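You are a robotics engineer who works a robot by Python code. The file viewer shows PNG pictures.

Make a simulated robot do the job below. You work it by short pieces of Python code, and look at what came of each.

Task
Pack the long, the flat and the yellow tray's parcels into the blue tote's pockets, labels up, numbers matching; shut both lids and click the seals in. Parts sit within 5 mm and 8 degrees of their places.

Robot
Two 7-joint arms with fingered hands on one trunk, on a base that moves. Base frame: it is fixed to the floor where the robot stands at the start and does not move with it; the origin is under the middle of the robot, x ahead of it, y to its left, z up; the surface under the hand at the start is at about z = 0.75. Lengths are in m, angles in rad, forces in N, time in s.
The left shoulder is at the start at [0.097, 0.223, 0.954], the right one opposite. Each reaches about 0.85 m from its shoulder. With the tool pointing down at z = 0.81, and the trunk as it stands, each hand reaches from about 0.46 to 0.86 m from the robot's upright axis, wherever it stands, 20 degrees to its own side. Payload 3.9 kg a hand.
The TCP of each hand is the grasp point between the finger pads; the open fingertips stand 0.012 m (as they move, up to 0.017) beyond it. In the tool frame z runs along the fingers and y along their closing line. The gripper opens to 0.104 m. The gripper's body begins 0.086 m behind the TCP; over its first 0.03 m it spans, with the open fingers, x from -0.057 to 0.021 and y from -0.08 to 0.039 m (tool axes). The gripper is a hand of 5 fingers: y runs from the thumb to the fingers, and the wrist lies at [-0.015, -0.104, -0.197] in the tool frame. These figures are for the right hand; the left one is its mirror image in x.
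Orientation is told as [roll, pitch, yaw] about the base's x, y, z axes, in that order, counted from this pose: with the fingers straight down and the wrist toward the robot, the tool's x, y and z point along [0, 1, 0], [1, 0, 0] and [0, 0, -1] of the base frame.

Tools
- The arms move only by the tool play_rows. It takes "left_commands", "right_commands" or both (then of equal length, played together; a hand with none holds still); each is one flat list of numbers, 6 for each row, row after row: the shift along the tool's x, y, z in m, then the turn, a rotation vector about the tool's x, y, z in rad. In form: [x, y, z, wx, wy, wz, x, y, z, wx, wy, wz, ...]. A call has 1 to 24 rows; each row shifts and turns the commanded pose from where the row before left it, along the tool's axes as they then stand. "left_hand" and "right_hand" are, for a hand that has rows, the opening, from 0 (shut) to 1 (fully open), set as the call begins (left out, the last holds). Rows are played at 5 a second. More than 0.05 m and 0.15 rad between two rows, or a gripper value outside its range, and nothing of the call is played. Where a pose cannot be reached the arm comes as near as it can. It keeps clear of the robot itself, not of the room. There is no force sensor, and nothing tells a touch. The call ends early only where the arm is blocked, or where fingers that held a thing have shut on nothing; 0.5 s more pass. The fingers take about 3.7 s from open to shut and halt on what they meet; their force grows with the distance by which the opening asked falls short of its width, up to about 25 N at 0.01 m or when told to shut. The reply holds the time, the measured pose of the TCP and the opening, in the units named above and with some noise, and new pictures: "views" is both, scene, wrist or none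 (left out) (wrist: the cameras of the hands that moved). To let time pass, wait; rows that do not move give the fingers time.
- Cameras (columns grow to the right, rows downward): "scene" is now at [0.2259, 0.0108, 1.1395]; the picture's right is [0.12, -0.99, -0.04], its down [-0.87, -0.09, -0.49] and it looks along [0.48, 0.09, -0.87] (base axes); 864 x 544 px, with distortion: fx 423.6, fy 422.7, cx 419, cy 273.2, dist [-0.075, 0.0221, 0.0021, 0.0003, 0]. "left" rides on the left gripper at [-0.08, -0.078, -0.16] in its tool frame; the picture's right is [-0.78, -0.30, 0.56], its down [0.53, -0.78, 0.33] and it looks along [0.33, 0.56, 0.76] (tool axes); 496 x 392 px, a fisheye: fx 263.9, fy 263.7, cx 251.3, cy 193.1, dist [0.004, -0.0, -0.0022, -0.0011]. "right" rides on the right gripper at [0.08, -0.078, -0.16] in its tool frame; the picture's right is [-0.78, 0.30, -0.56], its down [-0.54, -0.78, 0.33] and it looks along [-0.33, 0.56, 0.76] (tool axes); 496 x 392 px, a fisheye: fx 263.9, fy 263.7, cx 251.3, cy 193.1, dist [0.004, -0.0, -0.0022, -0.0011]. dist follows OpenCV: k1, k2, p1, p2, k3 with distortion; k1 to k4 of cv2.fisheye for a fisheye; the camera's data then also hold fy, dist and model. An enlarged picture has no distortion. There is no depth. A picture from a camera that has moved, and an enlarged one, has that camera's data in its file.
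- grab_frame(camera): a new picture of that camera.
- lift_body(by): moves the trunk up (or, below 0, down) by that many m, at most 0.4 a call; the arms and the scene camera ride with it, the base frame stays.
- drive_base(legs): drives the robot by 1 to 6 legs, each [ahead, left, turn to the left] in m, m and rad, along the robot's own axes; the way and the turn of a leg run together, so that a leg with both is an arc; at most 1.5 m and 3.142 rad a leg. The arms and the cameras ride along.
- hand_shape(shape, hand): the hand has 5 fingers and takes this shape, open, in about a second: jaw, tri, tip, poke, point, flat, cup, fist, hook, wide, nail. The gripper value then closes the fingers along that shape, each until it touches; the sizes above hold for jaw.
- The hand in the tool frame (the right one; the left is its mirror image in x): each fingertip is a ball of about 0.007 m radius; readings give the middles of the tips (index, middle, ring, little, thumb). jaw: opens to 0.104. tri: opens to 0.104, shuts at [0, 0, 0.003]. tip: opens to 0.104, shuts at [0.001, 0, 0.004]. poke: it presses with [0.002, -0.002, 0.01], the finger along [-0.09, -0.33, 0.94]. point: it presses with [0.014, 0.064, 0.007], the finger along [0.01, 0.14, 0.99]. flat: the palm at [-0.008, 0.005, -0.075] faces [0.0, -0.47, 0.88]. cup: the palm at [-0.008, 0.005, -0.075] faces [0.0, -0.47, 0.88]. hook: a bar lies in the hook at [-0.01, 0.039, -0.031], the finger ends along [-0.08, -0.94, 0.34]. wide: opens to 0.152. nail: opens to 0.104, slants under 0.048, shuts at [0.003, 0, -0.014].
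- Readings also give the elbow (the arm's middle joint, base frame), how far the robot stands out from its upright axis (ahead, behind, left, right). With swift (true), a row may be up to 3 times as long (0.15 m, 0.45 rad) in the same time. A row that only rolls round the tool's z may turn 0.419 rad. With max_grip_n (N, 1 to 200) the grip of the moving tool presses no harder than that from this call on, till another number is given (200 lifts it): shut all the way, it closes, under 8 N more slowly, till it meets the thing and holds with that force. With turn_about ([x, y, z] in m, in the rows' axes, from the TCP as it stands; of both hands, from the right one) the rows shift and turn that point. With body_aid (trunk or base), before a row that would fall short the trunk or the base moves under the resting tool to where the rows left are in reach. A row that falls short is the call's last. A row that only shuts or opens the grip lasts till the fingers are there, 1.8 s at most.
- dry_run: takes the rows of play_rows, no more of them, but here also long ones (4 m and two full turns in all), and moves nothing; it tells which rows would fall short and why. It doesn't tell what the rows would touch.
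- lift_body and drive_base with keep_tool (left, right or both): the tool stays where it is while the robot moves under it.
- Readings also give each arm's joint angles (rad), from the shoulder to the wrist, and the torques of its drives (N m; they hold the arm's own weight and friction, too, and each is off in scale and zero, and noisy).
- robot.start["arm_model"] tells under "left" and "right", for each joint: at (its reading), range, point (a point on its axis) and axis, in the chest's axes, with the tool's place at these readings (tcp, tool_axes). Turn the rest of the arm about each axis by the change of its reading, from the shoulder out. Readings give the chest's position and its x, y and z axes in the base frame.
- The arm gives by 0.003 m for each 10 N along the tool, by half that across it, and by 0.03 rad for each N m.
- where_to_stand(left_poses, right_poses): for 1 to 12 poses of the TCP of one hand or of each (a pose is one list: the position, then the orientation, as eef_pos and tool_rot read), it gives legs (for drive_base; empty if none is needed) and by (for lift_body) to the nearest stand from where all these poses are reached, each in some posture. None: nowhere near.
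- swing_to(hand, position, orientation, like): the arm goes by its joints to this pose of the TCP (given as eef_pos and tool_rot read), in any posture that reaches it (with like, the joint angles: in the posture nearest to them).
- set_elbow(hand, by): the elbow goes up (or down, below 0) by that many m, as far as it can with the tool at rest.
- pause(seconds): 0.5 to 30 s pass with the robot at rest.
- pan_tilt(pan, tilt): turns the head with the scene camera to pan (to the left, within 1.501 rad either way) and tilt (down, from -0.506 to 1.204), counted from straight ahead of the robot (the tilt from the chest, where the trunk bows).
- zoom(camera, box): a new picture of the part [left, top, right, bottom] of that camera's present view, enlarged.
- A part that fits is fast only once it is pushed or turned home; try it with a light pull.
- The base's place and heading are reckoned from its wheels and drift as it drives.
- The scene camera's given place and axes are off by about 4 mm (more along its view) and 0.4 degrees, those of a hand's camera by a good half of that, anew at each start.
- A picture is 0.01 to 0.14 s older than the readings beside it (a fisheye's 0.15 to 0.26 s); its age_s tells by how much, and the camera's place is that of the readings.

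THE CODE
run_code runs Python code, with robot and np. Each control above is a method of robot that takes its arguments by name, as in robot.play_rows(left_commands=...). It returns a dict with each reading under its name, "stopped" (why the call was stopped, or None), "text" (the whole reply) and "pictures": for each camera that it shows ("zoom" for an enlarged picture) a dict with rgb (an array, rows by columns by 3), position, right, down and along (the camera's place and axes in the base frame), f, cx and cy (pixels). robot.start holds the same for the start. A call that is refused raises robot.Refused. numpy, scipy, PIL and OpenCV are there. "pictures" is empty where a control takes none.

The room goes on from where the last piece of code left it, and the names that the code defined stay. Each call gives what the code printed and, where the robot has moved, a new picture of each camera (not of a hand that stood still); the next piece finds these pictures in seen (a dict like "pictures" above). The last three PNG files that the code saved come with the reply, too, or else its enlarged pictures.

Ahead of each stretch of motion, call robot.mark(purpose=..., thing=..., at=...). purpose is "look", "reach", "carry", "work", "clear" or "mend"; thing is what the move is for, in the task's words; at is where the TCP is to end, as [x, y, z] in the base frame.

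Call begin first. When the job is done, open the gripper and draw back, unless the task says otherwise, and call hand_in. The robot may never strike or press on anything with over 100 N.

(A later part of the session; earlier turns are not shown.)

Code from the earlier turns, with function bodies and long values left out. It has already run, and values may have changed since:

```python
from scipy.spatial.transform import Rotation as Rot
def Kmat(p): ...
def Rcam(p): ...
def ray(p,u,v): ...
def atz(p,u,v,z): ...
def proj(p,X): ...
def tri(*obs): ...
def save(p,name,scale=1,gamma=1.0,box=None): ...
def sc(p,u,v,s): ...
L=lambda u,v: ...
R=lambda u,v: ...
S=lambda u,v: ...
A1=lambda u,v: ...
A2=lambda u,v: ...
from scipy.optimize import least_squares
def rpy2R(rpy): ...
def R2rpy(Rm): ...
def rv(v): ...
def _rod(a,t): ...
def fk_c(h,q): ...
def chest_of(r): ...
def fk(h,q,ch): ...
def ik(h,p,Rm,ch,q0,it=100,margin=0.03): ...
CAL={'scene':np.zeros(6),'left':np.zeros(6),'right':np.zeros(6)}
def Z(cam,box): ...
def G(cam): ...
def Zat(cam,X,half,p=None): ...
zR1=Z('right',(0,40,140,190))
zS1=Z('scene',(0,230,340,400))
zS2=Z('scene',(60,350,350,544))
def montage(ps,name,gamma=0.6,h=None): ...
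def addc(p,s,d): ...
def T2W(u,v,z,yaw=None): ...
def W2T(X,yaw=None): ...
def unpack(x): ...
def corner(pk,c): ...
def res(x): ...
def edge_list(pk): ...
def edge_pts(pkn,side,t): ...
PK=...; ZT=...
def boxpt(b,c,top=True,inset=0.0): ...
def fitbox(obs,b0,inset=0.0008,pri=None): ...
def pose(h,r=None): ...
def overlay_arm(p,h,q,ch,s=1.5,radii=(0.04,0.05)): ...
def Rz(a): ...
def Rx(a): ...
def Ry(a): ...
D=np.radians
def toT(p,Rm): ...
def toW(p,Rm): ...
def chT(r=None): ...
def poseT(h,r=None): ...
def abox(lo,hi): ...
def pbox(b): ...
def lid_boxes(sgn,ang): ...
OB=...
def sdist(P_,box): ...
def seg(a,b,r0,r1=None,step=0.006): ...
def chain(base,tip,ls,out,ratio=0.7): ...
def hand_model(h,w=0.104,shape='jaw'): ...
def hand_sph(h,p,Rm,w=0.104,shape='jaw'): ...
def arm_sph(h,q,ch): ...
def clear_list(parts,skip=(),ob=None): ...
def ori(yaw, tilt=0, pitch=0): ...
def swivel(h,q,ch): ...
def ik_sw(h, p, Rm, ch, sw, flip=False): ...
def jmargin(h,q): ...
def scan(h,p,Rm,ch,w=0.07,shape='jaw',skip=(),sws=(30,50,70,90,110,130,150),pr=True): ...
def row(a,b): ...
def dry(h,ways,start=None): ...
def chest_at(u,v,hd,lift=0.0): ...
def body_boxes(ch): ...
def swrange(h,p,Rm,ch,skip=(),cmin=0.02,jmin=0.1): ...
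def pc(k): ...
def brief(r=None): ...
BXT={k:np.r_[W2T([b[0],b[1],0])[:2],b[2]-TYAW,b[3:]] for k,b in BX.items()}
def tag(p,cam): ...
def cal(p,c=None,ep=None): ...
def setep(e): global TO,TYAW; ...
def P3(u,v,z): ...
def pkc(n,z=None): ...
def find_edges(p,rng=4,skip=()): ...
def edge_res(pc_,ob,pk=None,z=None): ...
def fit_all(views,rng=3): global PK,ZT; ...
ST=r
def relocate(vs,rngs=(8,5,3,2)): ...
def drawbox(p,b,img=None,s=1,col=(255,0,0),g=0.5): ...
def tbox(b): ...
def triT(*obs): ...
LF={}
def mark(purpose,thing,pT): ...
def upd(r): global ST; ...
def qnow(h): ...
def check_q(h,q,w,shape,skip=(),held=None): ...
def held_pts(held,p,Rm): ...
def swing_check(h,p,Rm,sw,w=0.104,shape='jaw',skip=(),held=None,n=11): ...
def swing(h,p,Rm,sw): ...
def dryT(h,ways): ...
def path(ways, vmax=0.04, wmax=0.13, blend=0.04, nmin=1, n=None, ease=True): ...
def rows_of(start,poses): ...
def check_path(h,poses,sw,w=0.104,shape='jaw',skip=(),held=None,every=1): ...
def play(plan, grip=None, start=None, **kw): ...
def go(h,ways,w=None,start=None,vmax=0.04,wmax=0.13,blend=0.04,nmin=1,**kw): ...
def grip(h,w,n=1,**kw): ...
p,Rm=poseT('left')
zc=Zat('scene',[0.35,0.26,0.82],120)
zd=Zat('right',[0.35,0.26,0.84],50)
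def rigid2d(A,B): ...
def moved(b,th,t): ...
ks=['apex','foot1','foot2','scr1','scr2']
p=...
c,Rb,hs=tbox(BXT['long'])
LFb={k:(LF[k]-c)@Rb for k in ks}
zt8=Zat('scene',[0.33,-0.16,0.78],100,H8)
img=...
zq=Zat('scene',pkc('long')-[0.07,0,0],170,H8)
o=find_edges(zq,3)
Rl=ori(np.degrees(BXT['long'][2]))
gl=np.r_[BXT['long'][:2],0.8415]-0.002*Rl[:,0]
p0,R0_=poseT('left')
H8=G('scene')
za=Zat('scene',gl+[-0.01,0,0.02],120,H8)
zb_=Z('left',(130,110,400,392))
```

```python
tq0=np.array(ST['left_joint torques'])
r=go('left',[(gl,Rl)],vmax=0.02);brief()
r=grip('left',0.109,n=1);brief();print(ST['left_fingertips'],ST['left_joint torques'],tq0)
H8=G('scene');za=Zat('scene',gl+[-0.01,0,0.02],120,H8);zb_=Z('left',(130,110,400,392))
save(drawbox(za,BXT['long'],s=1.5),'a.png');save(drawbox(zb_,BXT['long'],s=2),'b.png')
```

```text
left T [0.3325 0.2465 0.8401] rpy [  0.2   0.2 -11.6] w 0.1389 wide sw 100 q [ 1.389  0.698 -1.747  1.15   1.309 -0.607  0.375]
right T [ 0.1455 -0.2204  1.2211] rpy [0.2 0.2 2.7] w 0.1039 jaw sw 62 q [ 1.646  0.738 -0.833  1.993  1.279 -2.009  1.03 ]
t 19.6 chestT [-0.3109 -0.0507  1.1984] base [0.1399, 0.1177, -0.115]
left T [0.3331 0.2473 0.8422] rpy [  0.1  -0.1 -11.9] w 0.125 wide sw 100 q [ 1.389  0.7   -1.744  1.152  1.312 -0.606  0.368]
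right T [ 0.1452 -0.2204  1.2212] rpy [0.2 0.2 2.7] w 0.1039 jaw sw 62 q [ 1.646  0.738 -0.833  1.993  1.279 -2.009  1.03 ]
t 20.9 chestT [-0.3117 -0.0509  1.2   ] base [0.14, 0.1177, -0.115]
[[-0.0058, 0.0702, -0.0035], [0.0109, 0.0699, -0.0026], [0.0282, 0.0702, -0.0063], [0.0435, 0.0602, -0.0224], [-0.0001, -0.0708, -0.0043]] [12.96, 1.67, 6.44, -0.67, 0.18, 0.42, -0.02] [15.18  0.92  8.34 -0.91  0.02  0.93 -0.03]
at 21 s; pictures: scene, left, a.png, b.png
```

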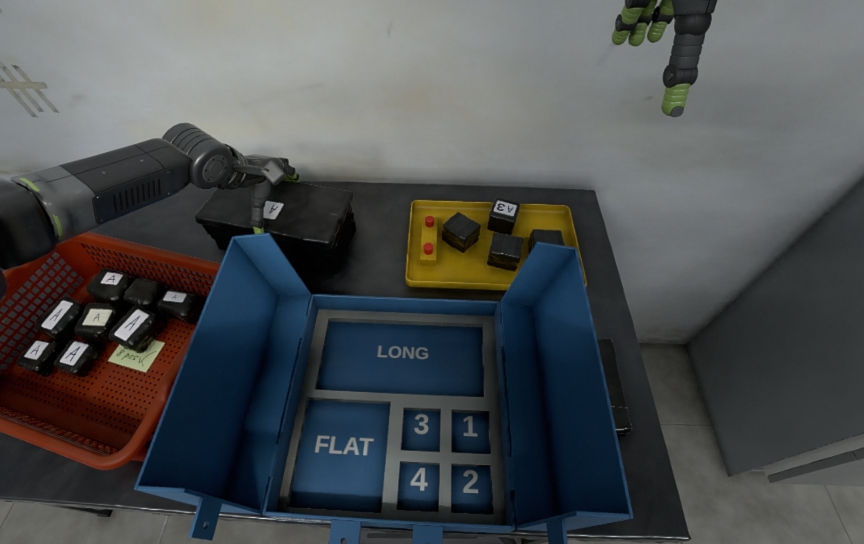

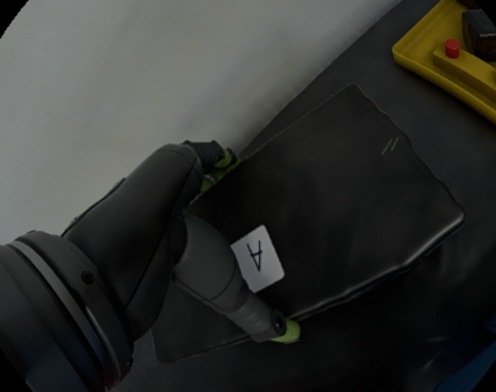

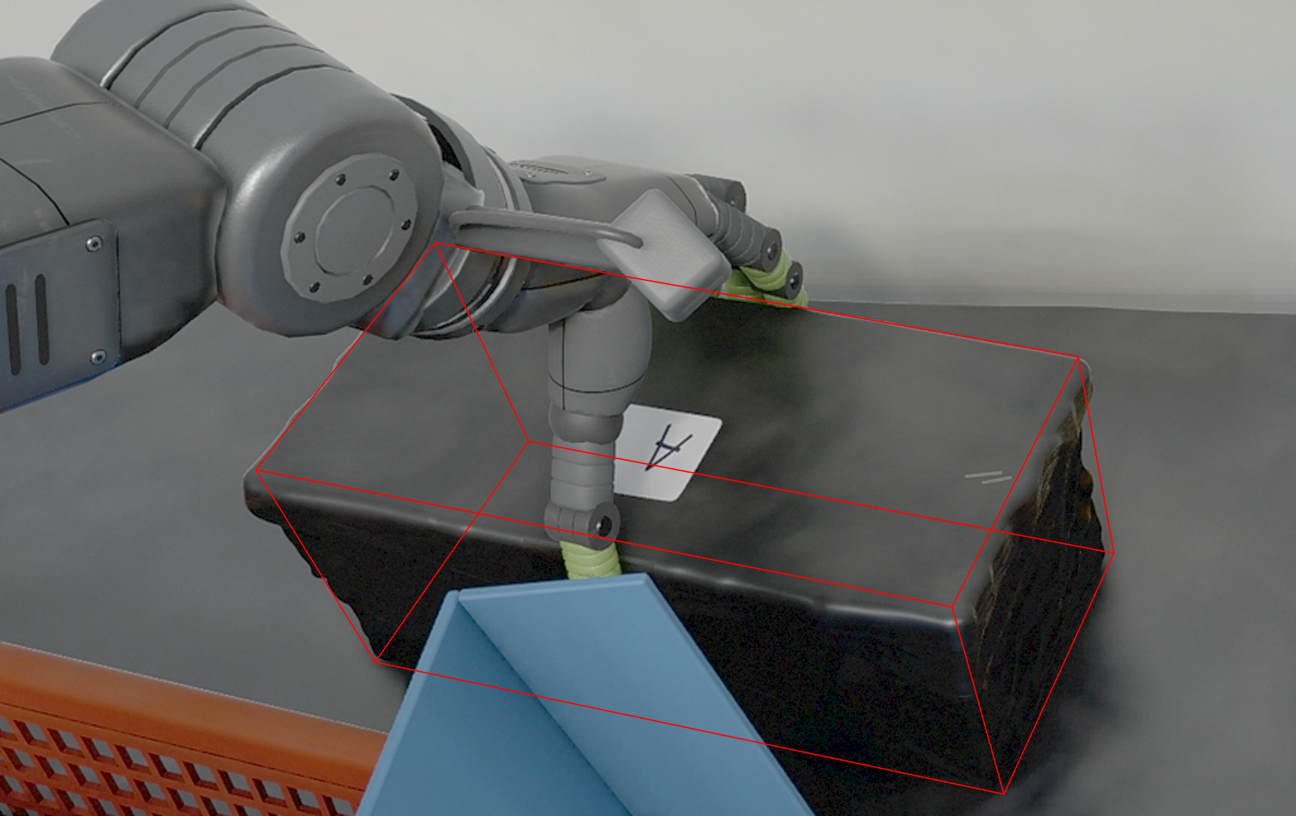

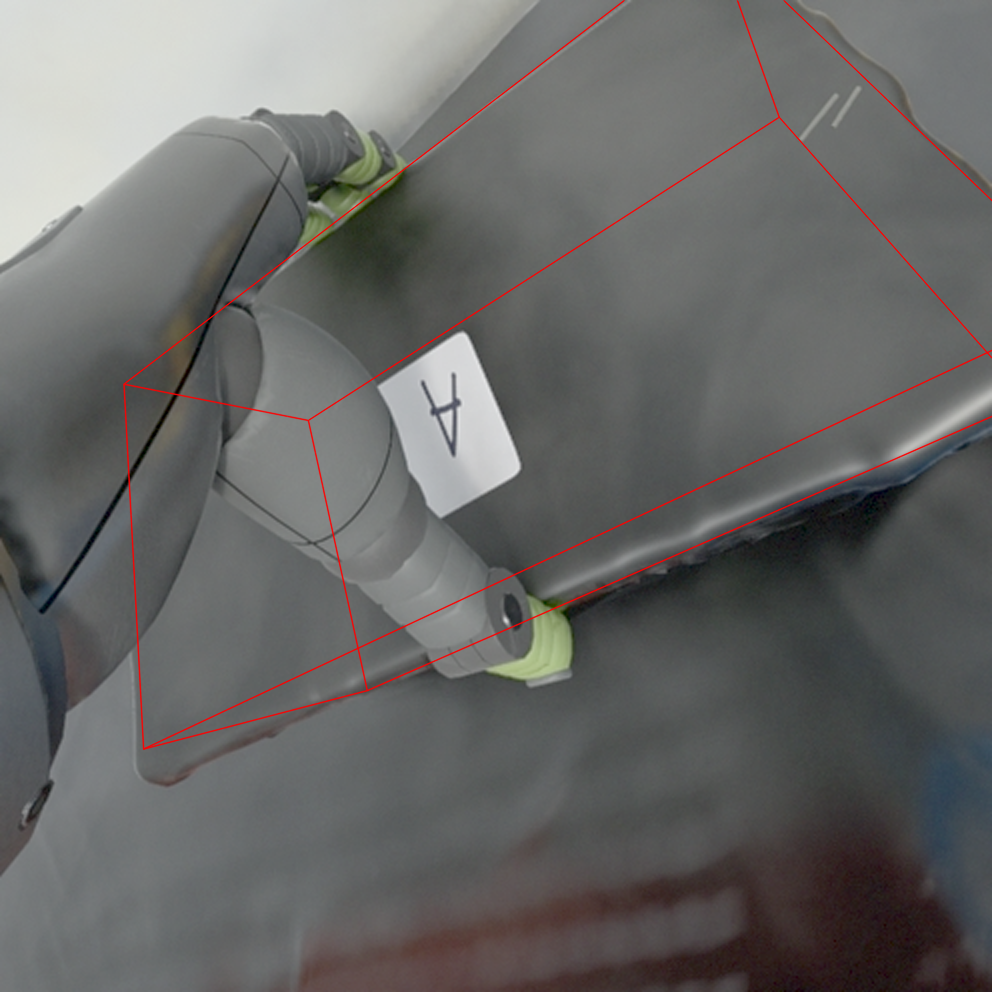

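```python
mark("carry","long parcel",pkc('long',0.845))
zb0=zb_
p0,R0_=poseT('left');r=go('left',[(p0+[-0.004,-0.004,0.028],R0_)],vmax=0.012);brief();print(ST['left_fingertips'],ST['left_joint torques'])
H8=G('scene');za=Zat('scene',gl+[-0.01,0,0.03],120,H8);zb_=Z('left',(130,110,400,392))
save(drawbox(za,BXT['long'],s=1.5),'a.png');save(zb_,'b.png',2,0.5)
```

```text
left T [0.3297 0.2427 0.8667] rpy [  0.1   0.2 -11.6] w 0.1238 wide sw 99 q [ 1.433  0.728 -1.731  1.223  1.29  -0.665  0.412]
right T [ 0.1454 -0.2201  1.2209] rpy [0.2 0.2 2.7] w 0.1039 jaw sw 62 q [ 1.646  0.738 -0.833  1.995  1.279 -2.009  1.03 ]
t 22.2 chestT [-0.3104 -0.0498  1.1996] base [0.1399, 0.1177, -0.115]
[[-0.0056, 0.07, -0.0028], [0.0109, 0.0699, -0.0026], [0.0266, 0.0699, -0.0064], [0.0435, 0.0602, -0.0224], [-0.0001, -0.0708, -0.0043]] [17.95, 1.03, 10.29, -0.75, -0.01, 1.32, -0.05]
at 22 s; pictures: scene, left, a.png, b.png
```

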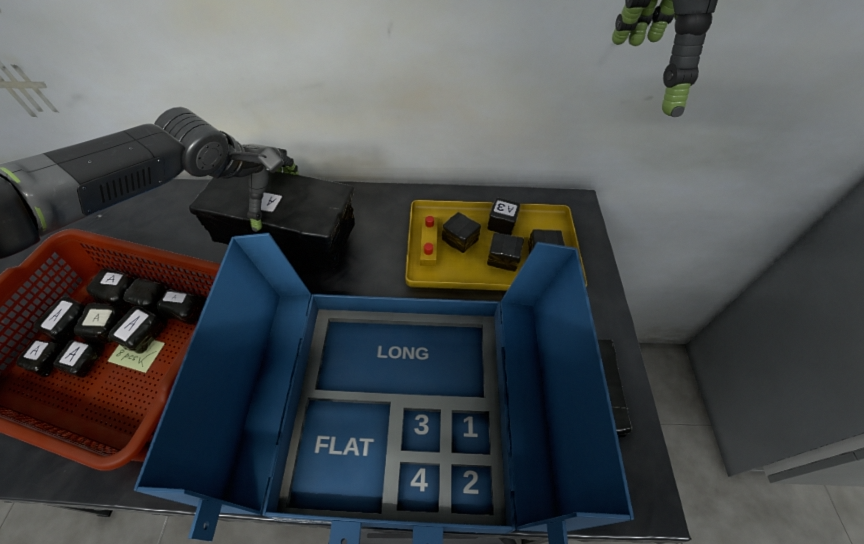

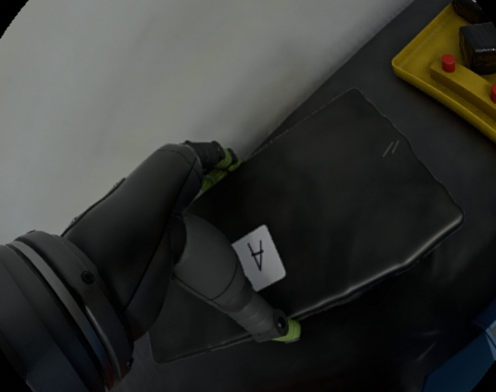

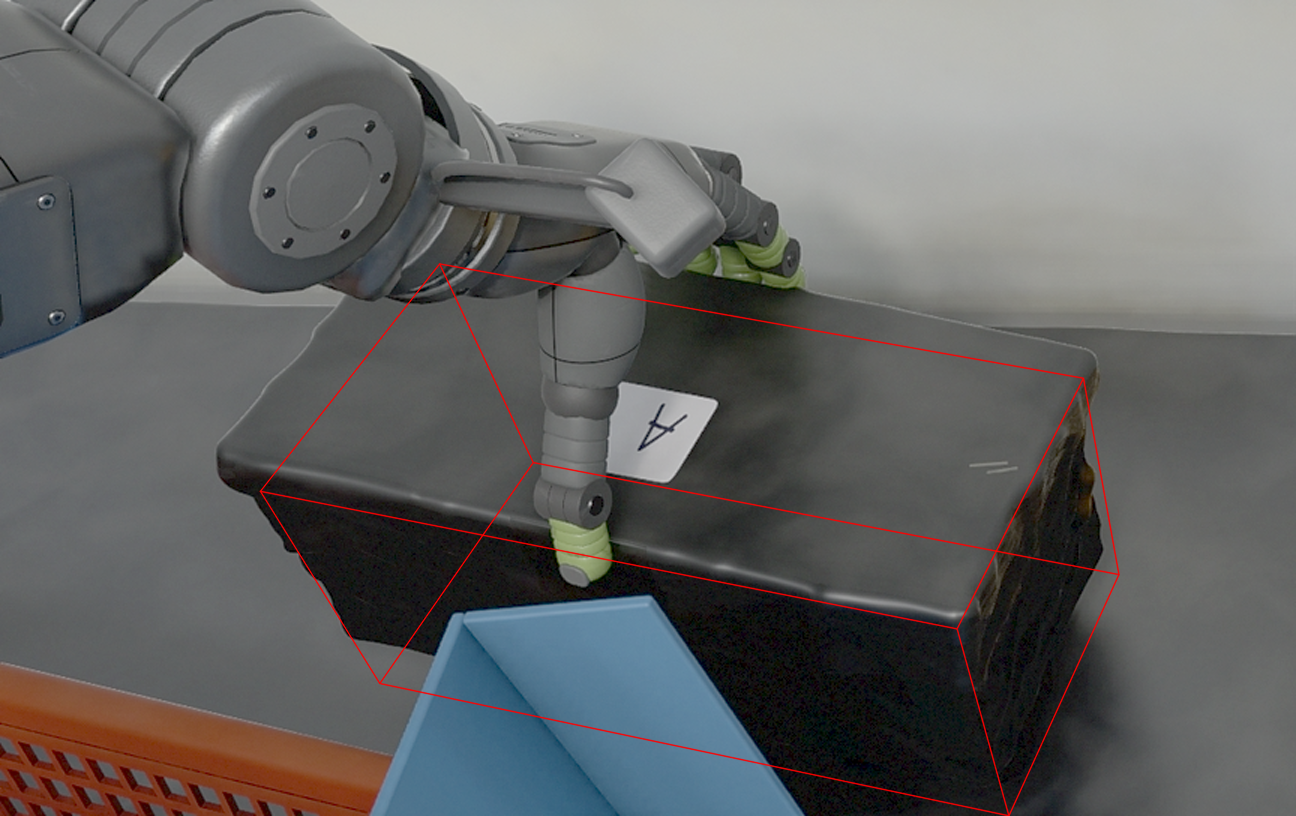

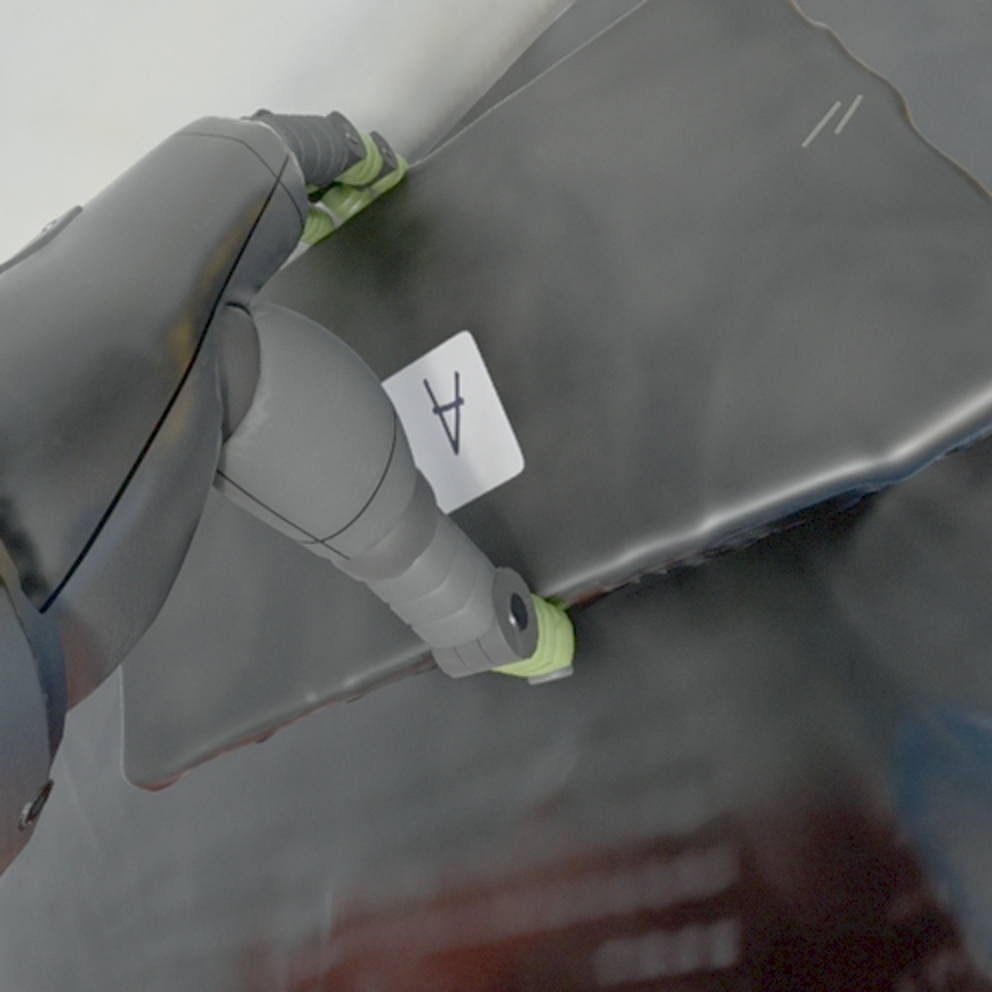

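```python
c,Rb,hs=tbox(np.array([0.3808,0.287,-0.177,0.1215,0.2555,0.75,0.854]))
for k,v in {'FL':(0.4675,0.4044,.8507),'FR':(0.4210,0.147,.8507),'NR':(0.2960,0.1680,.8507),'NL':(0.3408,0.4278,.8507)}.items():LFb[k]=(np.array(v)-c)@Rb
LFb['NLb']=(np.array([0.3466,0.4229,0.752])-c)@Rb;LFb['FRb']=(np.array([0.4185,0.1538,0.752])-c)@Rb
def fitpose(F,obs,c0,R0b,wt=None,rotsig=None):
    O=[(ray(*sc(cal(p),u,v,s)),k) for p,s,d in obs for k,(u,v) in d.items()]
    def res(x):
        Rb=rv(x[3:])@R0b;r=[]
        for (o,d),k in O:r+=list(np.cross(c0+x[:3]+Rb@F[k]-o,d)*1000*(wt(k) if wt else 1))
        if rotsig is not None:r+=list(x[3:]/np.array(rotsig))
        return np.array(r)
    s=least_squares(res,np.zeros(6),x_scale=0.001);return c0+s.x[:3],rv(s.x[3:])@R0b,np.round(np.linalg.norm(s.fun.reshape(-1,3),axis=1),1)
wtc=lambda k:0.4 if k[0] in 'FN' else 1
def eul(Rm):return np.round(np.degrees(Rot.from_matrix(Rm).as_euler('xyz')),2)
c,Rb,e=fitpose(LFb,[(za,1.5,{'apex':(640,450),'foot1':(663,405),'foot2':(686,416),'scr1':(970,465),'scr2':(1017,468),'NL':(218,448),'NR':(958,616),'FR':(1095,350),'NLb':(349,636),'FRb':(1103,558)}),
 (zb_,2,{'apex':(456,453),'foot1':(426,380),'foot2':(458,373),'scr1':(803,147),'scr2':(861,96),'NL':(130,782)})],*tbox(BXT['long'])[:2],wtc)
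print(c,eul(Rb),e)
def inhand(h,c,Rb,hs): p,Rm=poseT(h);return (Rm.T@(c-p),Rm.T@Rb,hs)
def tool_for(held,c,Rb=np.eye(3)): Rm=Rb@held[1].T;return np.array(c,float)-Rm@held[0],Rm
HL=inhand('left',c,Rb,hs);print(HL[0])
OB.pop('plong');tl=pkc('long')
ways=[poseT('left'),tool_for(HL,[0.315,0.20,0.892],Rz(-0.15)),tool_for(HL,[0.29,0.0,0.897]),tool_for(HL,[0.22,0.0,0.897]),tool_for(HL,[tl[0]-0.003,0.0,0.897]),tool_for(HL,[tl[0],tl[1],0.838])]
pl=path(ways,vmax=0.03,blend=0.03);check_path('left',pl,90,0.124,'wide',held=HL)
```

```text
[0.3298 0.2482 0.8236] [  1.94   1.6  -11.57] [0.9 0.8 0.7 0.7 0.8 0.7 0.9 0.7 0.7 0.8 0.9 0.8 0.7 0.9 1.3 0.8]
[ 0.0054 -0.0009  0.0431]
0 [0.3276 0.2363 0.8761] j1.04 (0.0397, 'thumb', 'basket') (0.0831, 'fore', 'Llid_far') (0.0258, 'held', 'table') body 0.299
1 [0.3228 0.222  0.8971] j1.03 (0.0531, 'thumb', 'basket') (0.0958, 'fore', 'Llid_far') (0.0486, 'held', 'table') body 0.301
2 [0.3175 0.2052 0.9199] j1.01 (0.0692, 'thumb', 'Llid_far') (0.1113, 'fore', 'Llid_far') (0.0482, 'held', 'basket') body 0.301
3 [0.3126 0.1809 0.934 ] j1.00 (0.0639, 'thumb', 'Llid_far') (0.1179, 'fore', 'Llid_far') (0.0464, 'held', 'basket') body 0.298
4 [0.3089 0.1525 0.9363] j0.99 (0.0626, 'thumb', 'Llid_far') (0.1155, 'fore', 'Llid_far') (0.0442, 'held', 'basket') body 0.291
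5 [0.3054 0.124  0.9371] j0.98 (0.0726, 'thumb', 'Llid_far') (0.1155, 'fore', 'Llid_far') (0.0423, 'held', 'basket') body 0.285
6 [0.3019 0.0954 0.9378] j0.97 (0.091, 'thumb', 'Llid_far') (0.1185, 'fore', 'Llid_far') (0.0495, 'held', 'seal1') body 0.278
7 [0.2984 0.0668 0.9385] j0.91 (0.1141, 'thumb', 'Llid_far') (0.1234, 'fore', 'Llid_far') (0.0464, 'held', 'pB') body 0.272
8 [0.295  0.0382 0.9392] j0.84 (0.1397, 'thumb', 'Llid_far') (0.1289, 'fore', 'Llid_far') (0.0467, 'held', 'pB') body 0.266
9 [0.2887 0.0103 0.9399] j0.78 (0.1406, 'thumb', 'wF') (0.1351, 'fore', 'Llid_far') (0.0474, 'held', 'pB') body 0.259
10 [ 0.2649 -0.0038  0.9402] j0.77 (0.1337, 'thumb', 'wF') (0.1408, 'fore', 'Llid_far') (0.0477, 'held', 'pB') body 0.253
11 [ 0.236  -0.004   0.9403] j0.72 (0.1299, 'thumb', 'wF') (0.1453, 'fore', 'Llid_far') (0.0349, 'held', 'Llid_far') body 0.243
12 [ 0.2072 -0.004   0.9403] j0.66 (0.1315, 'thumb', 'wF') (0.1448, 'fore', 'Llid_top') (0.0328, 'held', 'Llid_far') body 0.230
13 [ 0.1784 -0.004   0.9403] j0.58 (0.1386, 'thumb', 'wF') (0.1442, 'fore', 'Llid_top') (0.0326, 'held', 'Llid_far') body 0.213
14 [ 0.1496 -0.004   0.9403] j0.48 (0.1377, 'palm', 'Llid_far') (0.1435, 'fore', 'Llid_top') (0.0333, 'held', 'Llid_far') body 0.192
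15 [ 0.1208 -0.004   0.9403] j0.38 (0.1352, 'middle', 'wF') (0.1429, 'fore', 'Llid_top') (0.0326, 'held', 'Llid_far') body 0.163
16 [ 0.0924 -0.004   0.9371] j0.29 (0.1293, 'middle', 'wF') (0.14, 'fore', 'Llid_top') (0.0302, 'held', 'wF') body 0.135
17 [ 0.08   -0.0042  0.9129] j0.28 (0.1055, 'middle', 'wF') (0.1218, 'fore', 'Llid_top') (0.018, 'held', 'wF') body 0.123
18 [ 0.0811 -0.0043  0.8899] j0.31 (0.0825, 'middle', 'wF') (0.105, 'fore', 'Llid_top') (0.016, 'held', 'wF') body 0.125
19 [ 0.0815 -0.0044  0.8813] j0.32 (0.0738, 'middle', 'wF') (0.0988, 'fore', 'Llid_top') (0.0156, 'held', 'wF') body 0.126
at 22 s; pictures: none, as the robot has not moved
```

```python
r=go('left',[tool_for(HL,[0.315,0.20,0.892],Rz(-0.15)),tool_for(HL,[0.29,0.01,0.897]),tool_for(HL,[0.255,0.0,0.897])],vmax=0.03,blend=0.03);brief();print(ST['left_fingertips'])
p,Rm=poseT('left');cb=(p+Rm@HL[0],Rm@HL[1],HL[2])
H8=G('scene');za=Zat('scene',cb[0],130,H8);zb_=Z('left',(130,110,400,392))
save(drawbox(za,cb,s=1.5),'a.png');save(zb_,'b.png',2,0.5)
```

```text
left T [ 0.2526 -0.0047  0.9415] rpy [-1.6 -1.3 -0.2] w 0.1238 wide sw 96 q [ 1.571  0.384 -1.737  1.653  0.866 -1.197  1.421]
right T [ 0.1461 -0.2219  1.2209] rpy [0.3 0.2 2.7] w 0.1039 jaw sw 62 q [ 1.646  0.738 -0.833  1.995  1.279 -2.009  1.03 ]
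t 25.6 chestT [-0.311  -0.0514  1.1993] base [0.1399, 0.1177, -0.115]
[[-0.0074, 0.0706, -0.0028], [0.011, 0.0701, -0.0023], [0.0266, 0.0699, -0.0064], [0.0435, 0.0602, -0.0224], [-0.0001, -0.0708, -0.0043]]
at 26 s; pictures: scene, left, a.png, b.png
```

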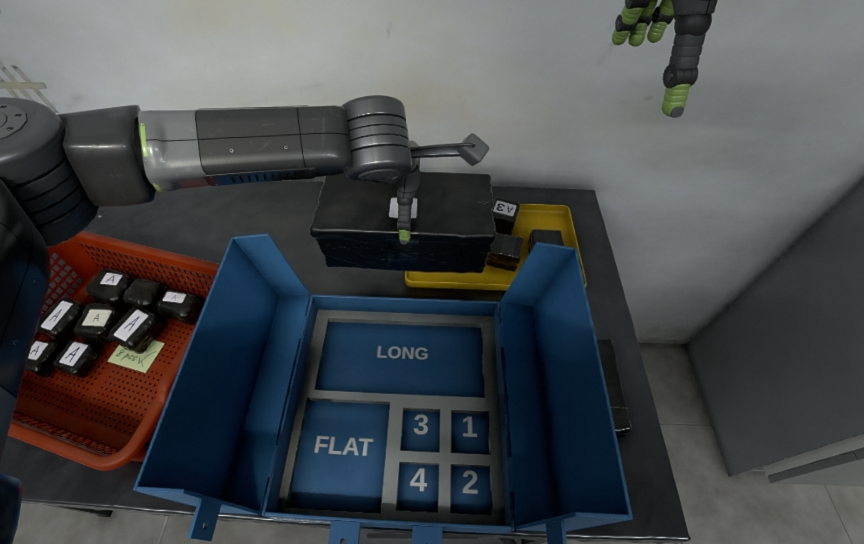

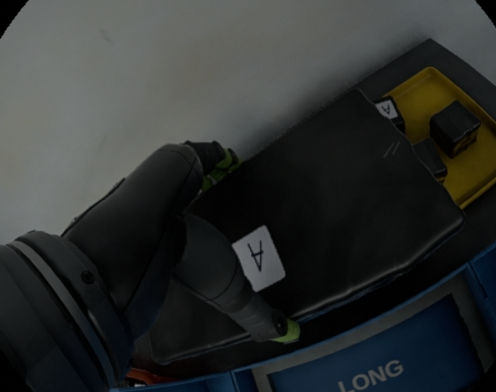

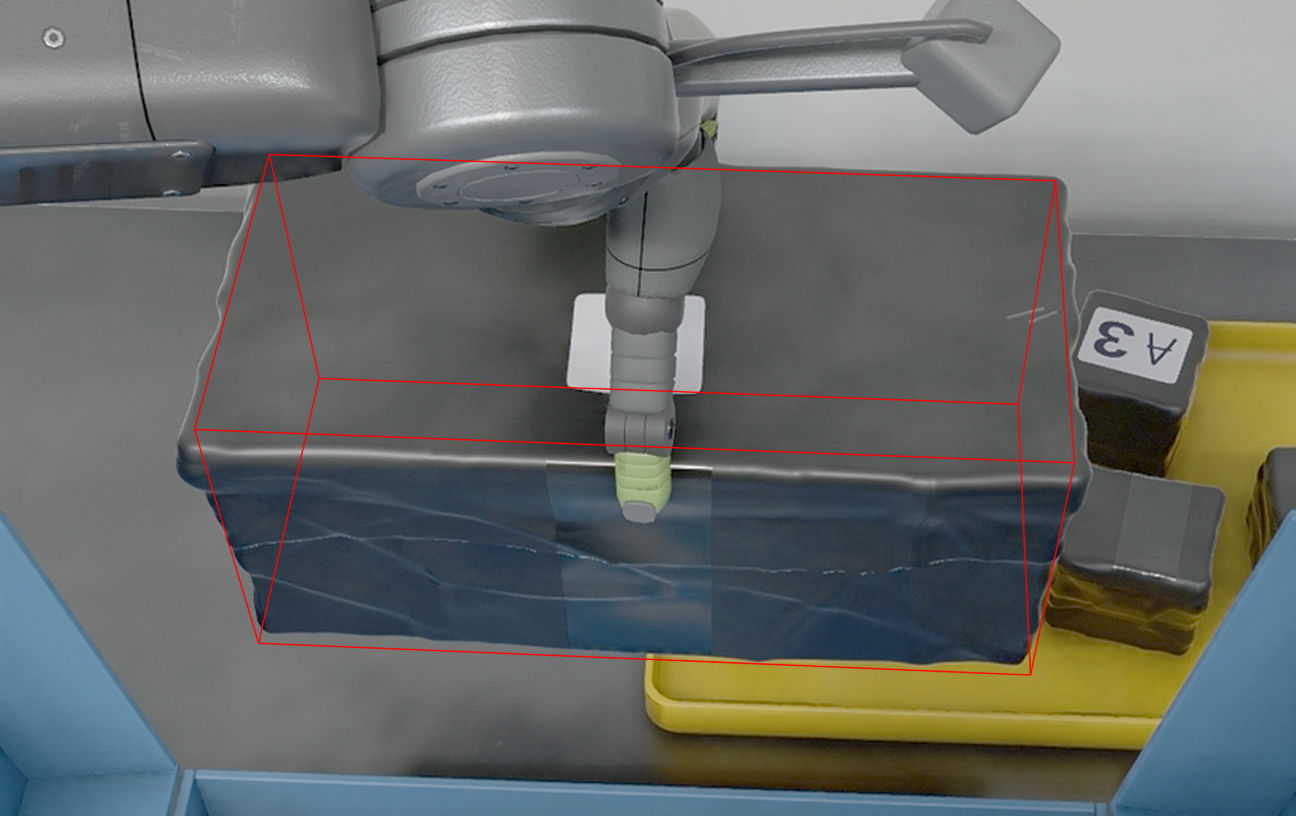

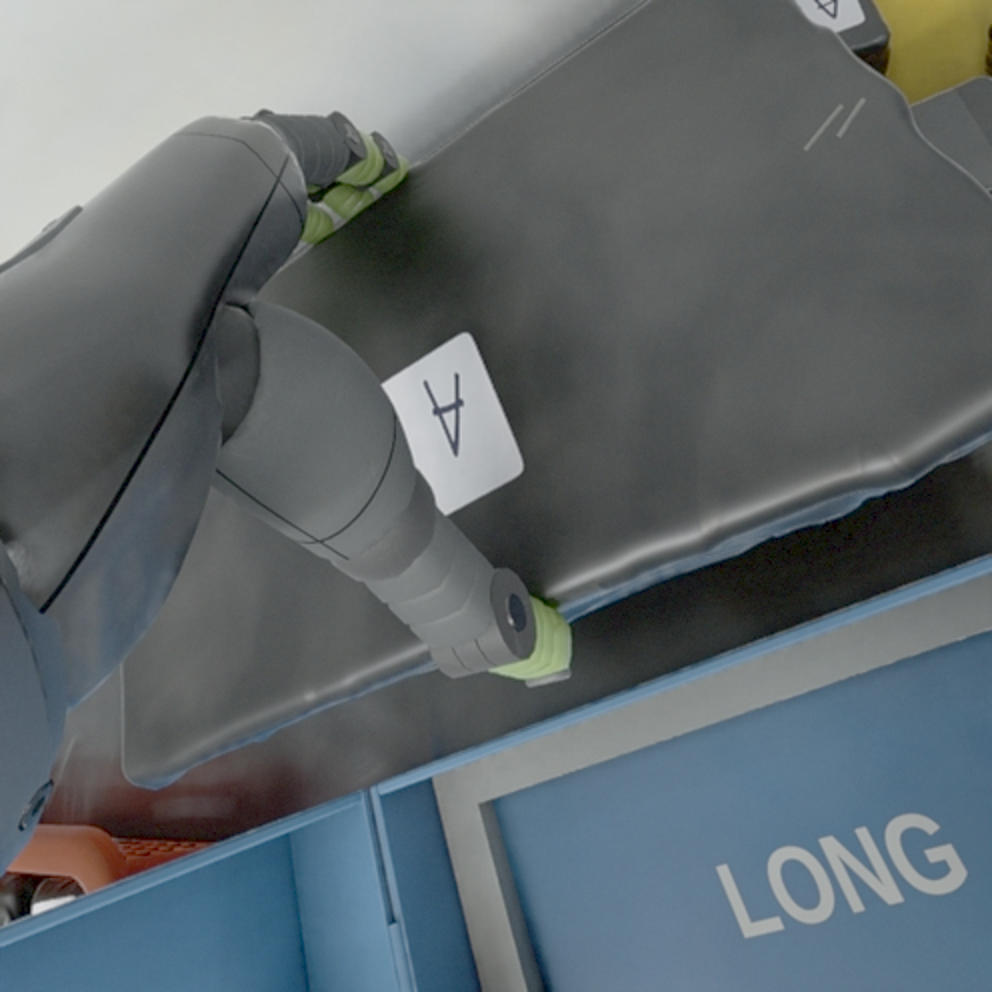

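```python
r=go('left',[tool_for(HL,[tl[0]-0.003,0.0,0.895]),tool_for(HL,[tl[0],tl[1],0.832])],vmax=0.03,blend=0.025);brief()
p,Rm=poseT('left');cb=(p+Rm@HL[0],Rm@HL[1],HL[2]);print(cb[0],eul(cb[1]),tl)
def pkbox(n): return abox((PK[n][0],PK[n][2],ZT-0.0001),(PK[n][1],PK[n][3],ZT))
H8=G('scene');za=Zat('scene',cb[0]-[0.02,0,0],150,H8);zb_=Z('left',(130,110,400,392));zr=Zat('right',cb[0],75)
save(drawbox(za,pkbox('long'),drawbox(za,cb,s=1.5),s=1.5,col=(0,255,0)),'a.png');save(drawbox(zb_,pkbox('long'),s=2,col=(0,255,0)),'b.png');save(drawbox(zr,pkbox('long'),drawbox(zr,cb,s=2),s=2,col=(0,255,0)),'c.png')
```

```text
left T [ 0.0851 -0.0019  0.8734] rpy [-1.8 -1.7  0.2] w 0.1233 wide sw 94 q [ 1.424  0.447 -1.89   2.189  0.541 -1.492  1.88 ]
right T [ 0.1459 -0.2218  1.221 ] rpy [0.2 0.2 2.7] w 0.1039 jaw sw 62 q [ 1.646  0.738 -0.833  1.993  1.279 -2.009  1.028]
t 28.0 chestT [-0.3122 -0.0508  1.1999] base [0.14, 0.1177, -0.115]
[0.0855 0.0022 0.8301] [ 0.05 -0.24  0.18] [ 0.0817 -0.0004  0.7684]
at 28 s; pictures: scene, left, a.png, b.png, c.png
```

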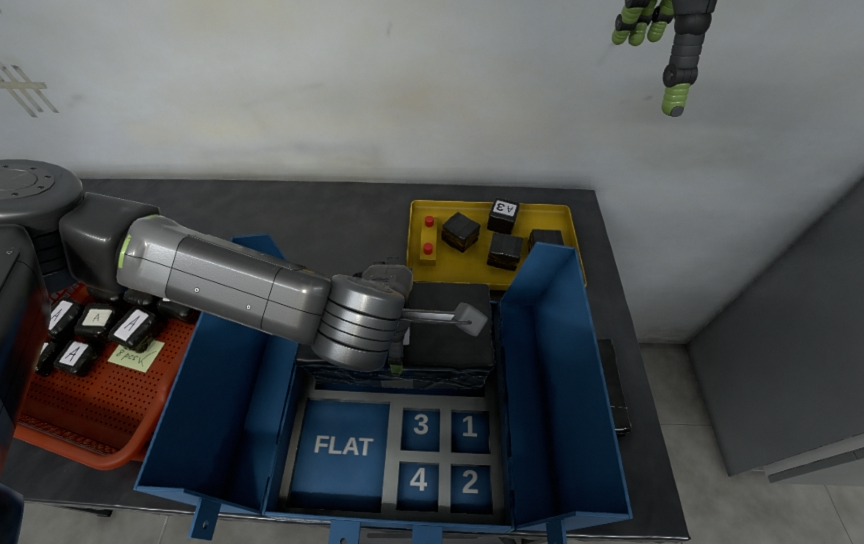

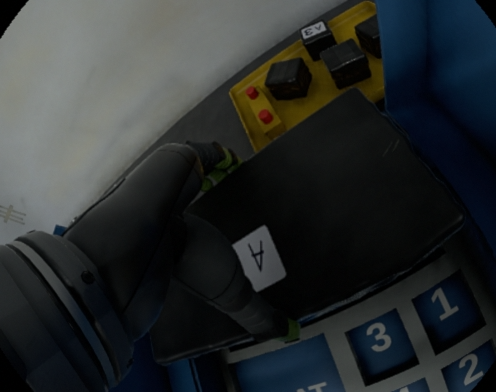

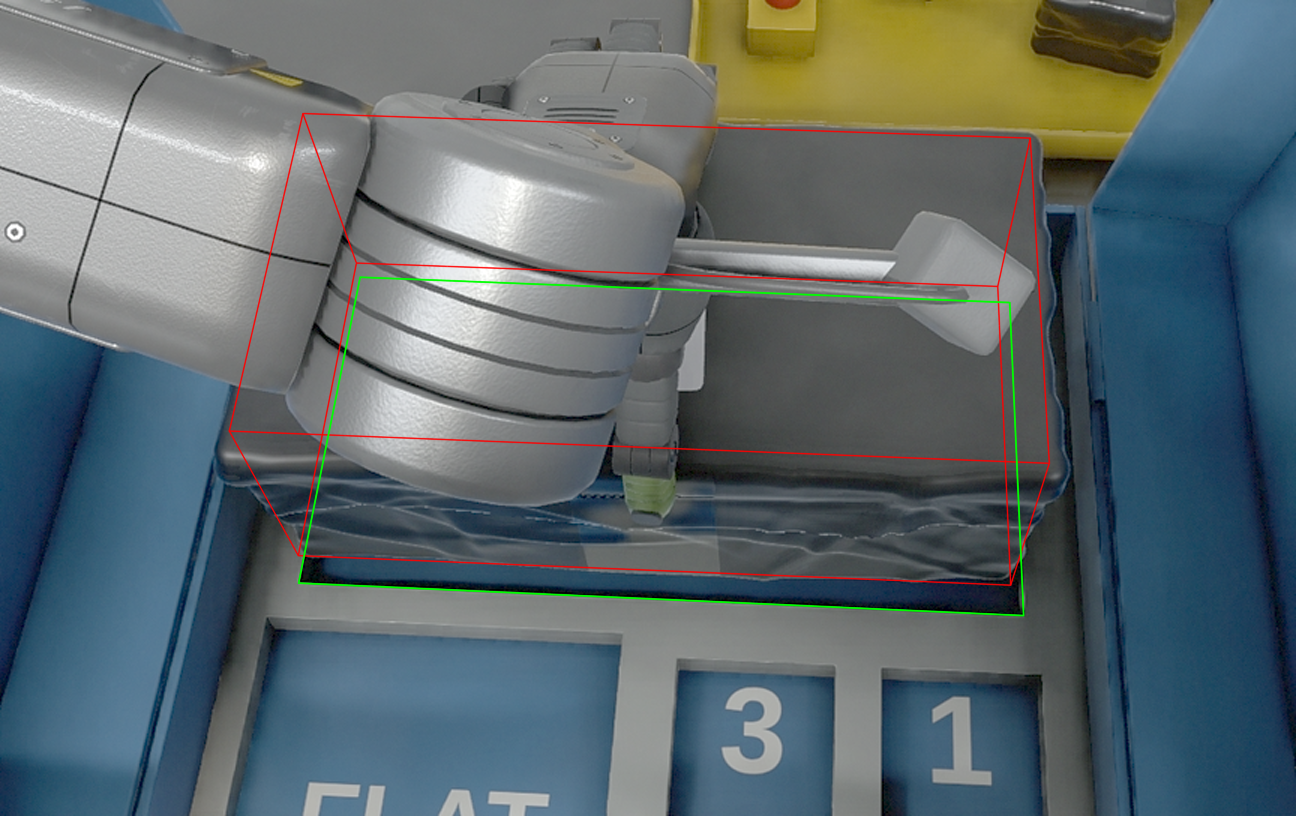

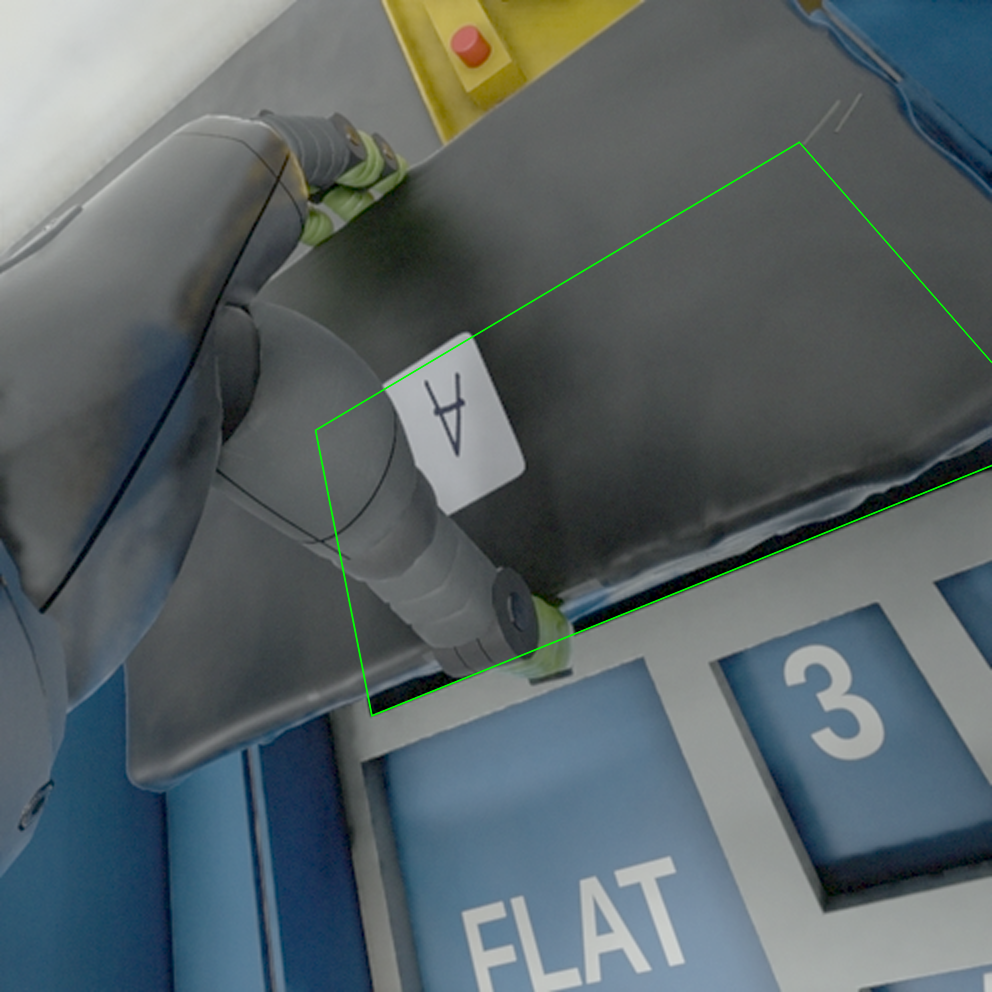

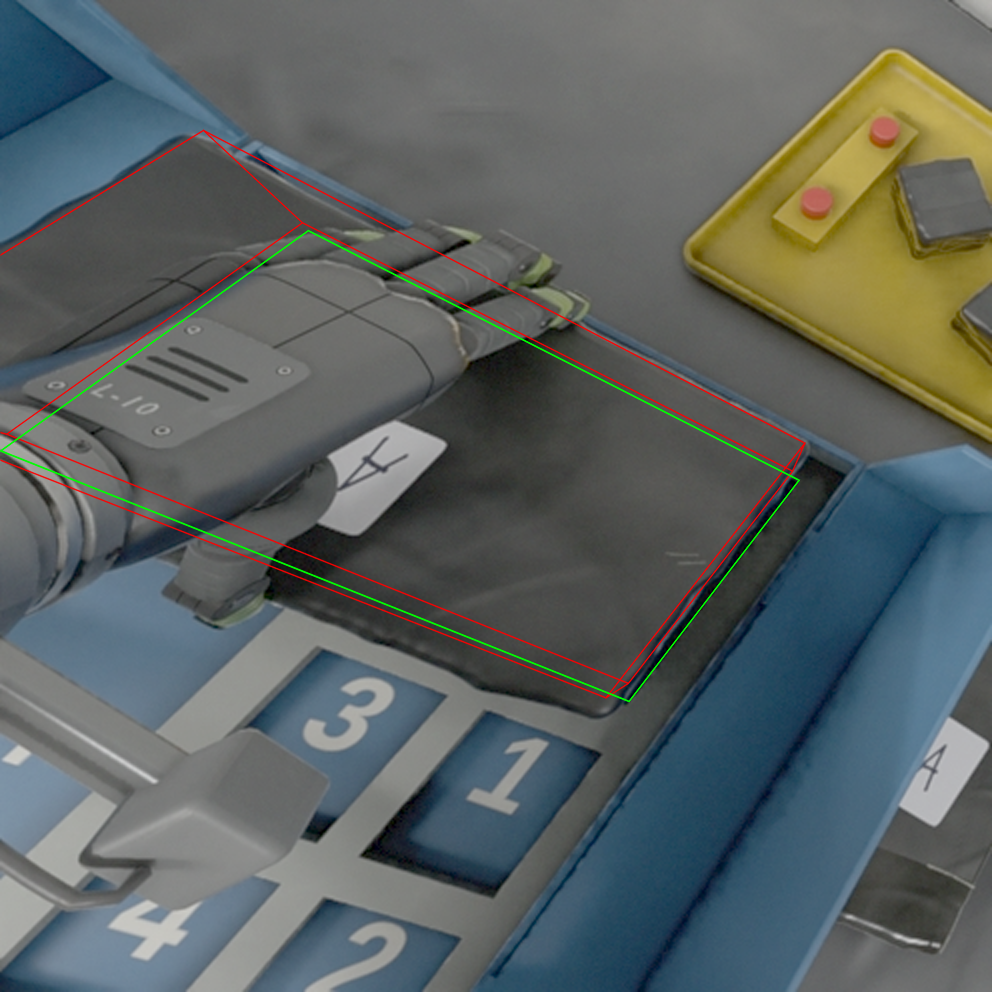

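```python
def anchor(p,rngs=(6,3),skip=()):
    # refine one picture's pose on the pockets' edges
    p['skip']=skip;e=np.zeros(6);sg=np.array([.0007]*3+[.001 if p['cam']=='scene' else .004]*3)
    for rng in rngs:
        ob=find_edges(cal0(p,CAL[p['cam']]+e),rng)
        s=least_squares(lambda x:np.r_[x/sg,edge_res(cal0(p,CAL[p['cam']]+x),ob)],e,x_scale=0.001);e=s.x
    p['fix']=e;print('anchor',p['cam'],len(ob),np.round(e*1000,1),'rms %.2f'%np.sqrt(np.mean(s.fun**2)));return p
if 'cal0' not in globals():
    cal0=cal
    def cal(p,c=None,ep=None): return cal0(p,CAL[p['cam']]+p.get('fix',0) if c is None else c,ep)
for p in(za,zb_,zr):anchor(p,skip=('long',))
ob=[(za,1.5,{'NL':(218,455),'NR':(1066,480),'FR':(1039,134),'NLb':(304,550)}),
 (zb_,2,{'apex':(457,455),'foot1':(427,382),'foot2':(459,375),'scr1':(803,145),'scr2':(861,94),'NL':(133,784)}),
 (zr,2,{'apex':(339,491),'foot1':(386,438),'foot2':(406,453),'scr1':(666,553),'scr2':(706,562),'FR':(809,447),'NR':(610,717),'FL':(190,135)})]
c,Rb,e=fitpose(LFb,ob,cb[0],cb[1],wtc);print(c,eul(Rb),e,'bottom',c-Rb[:,2]*0.052)
print(atz(*sc(cal(za),304,550,1.5),c[2]-0.05),atz(*sc(cal(za),1012,578,1.5),c[2]-0.05),atz(*sc(cal(za),650,571,1.5),c[2]-0.051),PK['long'])
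```

```text
anchor scene 42 [-0.1  0.1  0.1 -0.1  0.   0.3] rms 0.56
anchor left 38 [ 0.3  0.2  0.6  1.3 -0.6 -1.8] rms 0.38
anchor right 57 [-0.3  0.   0.3  2.   1.4  1.2] rms 0.69
[0.0827 0.0015 0.8311] [-0.36 -1.52  0.7 ] [0.7 0.  0.3 0.5 0.2 0.5 0.5 0.2 0.1 0.4 0.5 0.5 1.1 0.4 0.2 0.1 0.3 0.6] bottom [0.0841 0.0012 0.7792]
[0.0252 0.1271 0.7811] [ 0.0263 -0.1259  0.7811] [0.0234 0.0025 0.7801] [ 0.018   0.1454 -0.1311  0.1304]
at 28 s; pictures: none, as the robot has not moved
```

```python
def zline(p,u,v,xy):
    o,d=ray(cal(p),u,v);t=((np.array(xy)-o[:2])@d[:2])/(d[:2]@d[:2]);return (o+t*d)
print(zline(zS1,220,146,(PK['long'][1],PK['long'][3])),zline(zS2,379,85,(PK['3'][1],PK['3'][3])),zline(zR1,194,175,(PK['long'][1],PK['long'][3])))
HL=inhand('left',c,Rz(D(-0.2))@Rb,HL[2])
r=go('left',[tool_for(HL,[tl[0]-0.0007,tl[1]-0.0005,0.828]),tool_for(HL,[tl[0]-0.0007,tl[1]-0.0005,0.8085])],vmax=0.008,blend=0.002);brief();print(ST['left_joint torques'])
p,Rm=poseT('left');cb=(p+Rm@HL[0],Rm@HL[1],HL[2]);print(cb[0],eul(cb[1]),tl)
H8=G('scene');za=Zat('scene',cb[0]-[0.02,0,0],150,H8);zb_=Z('left',(130,110,400,392));zr=Zat('right',cb[0],75)
save(drawbox(za,cb,s=1.5),'a.png');save(np.hstack([drawbox(zb_,cb,s=2),drawbox(zr,cb,s=2)]),'b.png')
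```

```text
[0.1455 0.1302 0.7559] [-0.0034 -0.0085  0.7559] [0.1447 0.1307 0.7539]
left T [ 0.0815 -0.0058  0.8512] rpy [-1.7  0.1 -0.3] w 0.1225 wide sw 94 q [ 1.395  0.429 -1.913  2.14   0.532 -1.452  1.874]
right T [ 0.146  -0.222   1.2208] rpy [0.2 0.2 2.7] w 0.1039 jaw sw 62 q [ 1.648  0.738 -0.833  1.991  1.279 -2.009  1.028]
t 29.5 chestT [-0.3106 -0.0516  1.1985] base [0.1399, 0.1177, -0.115]
[13.11, 0.68, 8.73, 2.13, -0.93, -0.09, -0.03]
[ 0.0778 -0.0023  0.809 ] [-0.23  0.26 -0.02] [ 0.0817 -0.0004  0.7684]
at 30 s; pictures: scene, left, a.png, b.png
```

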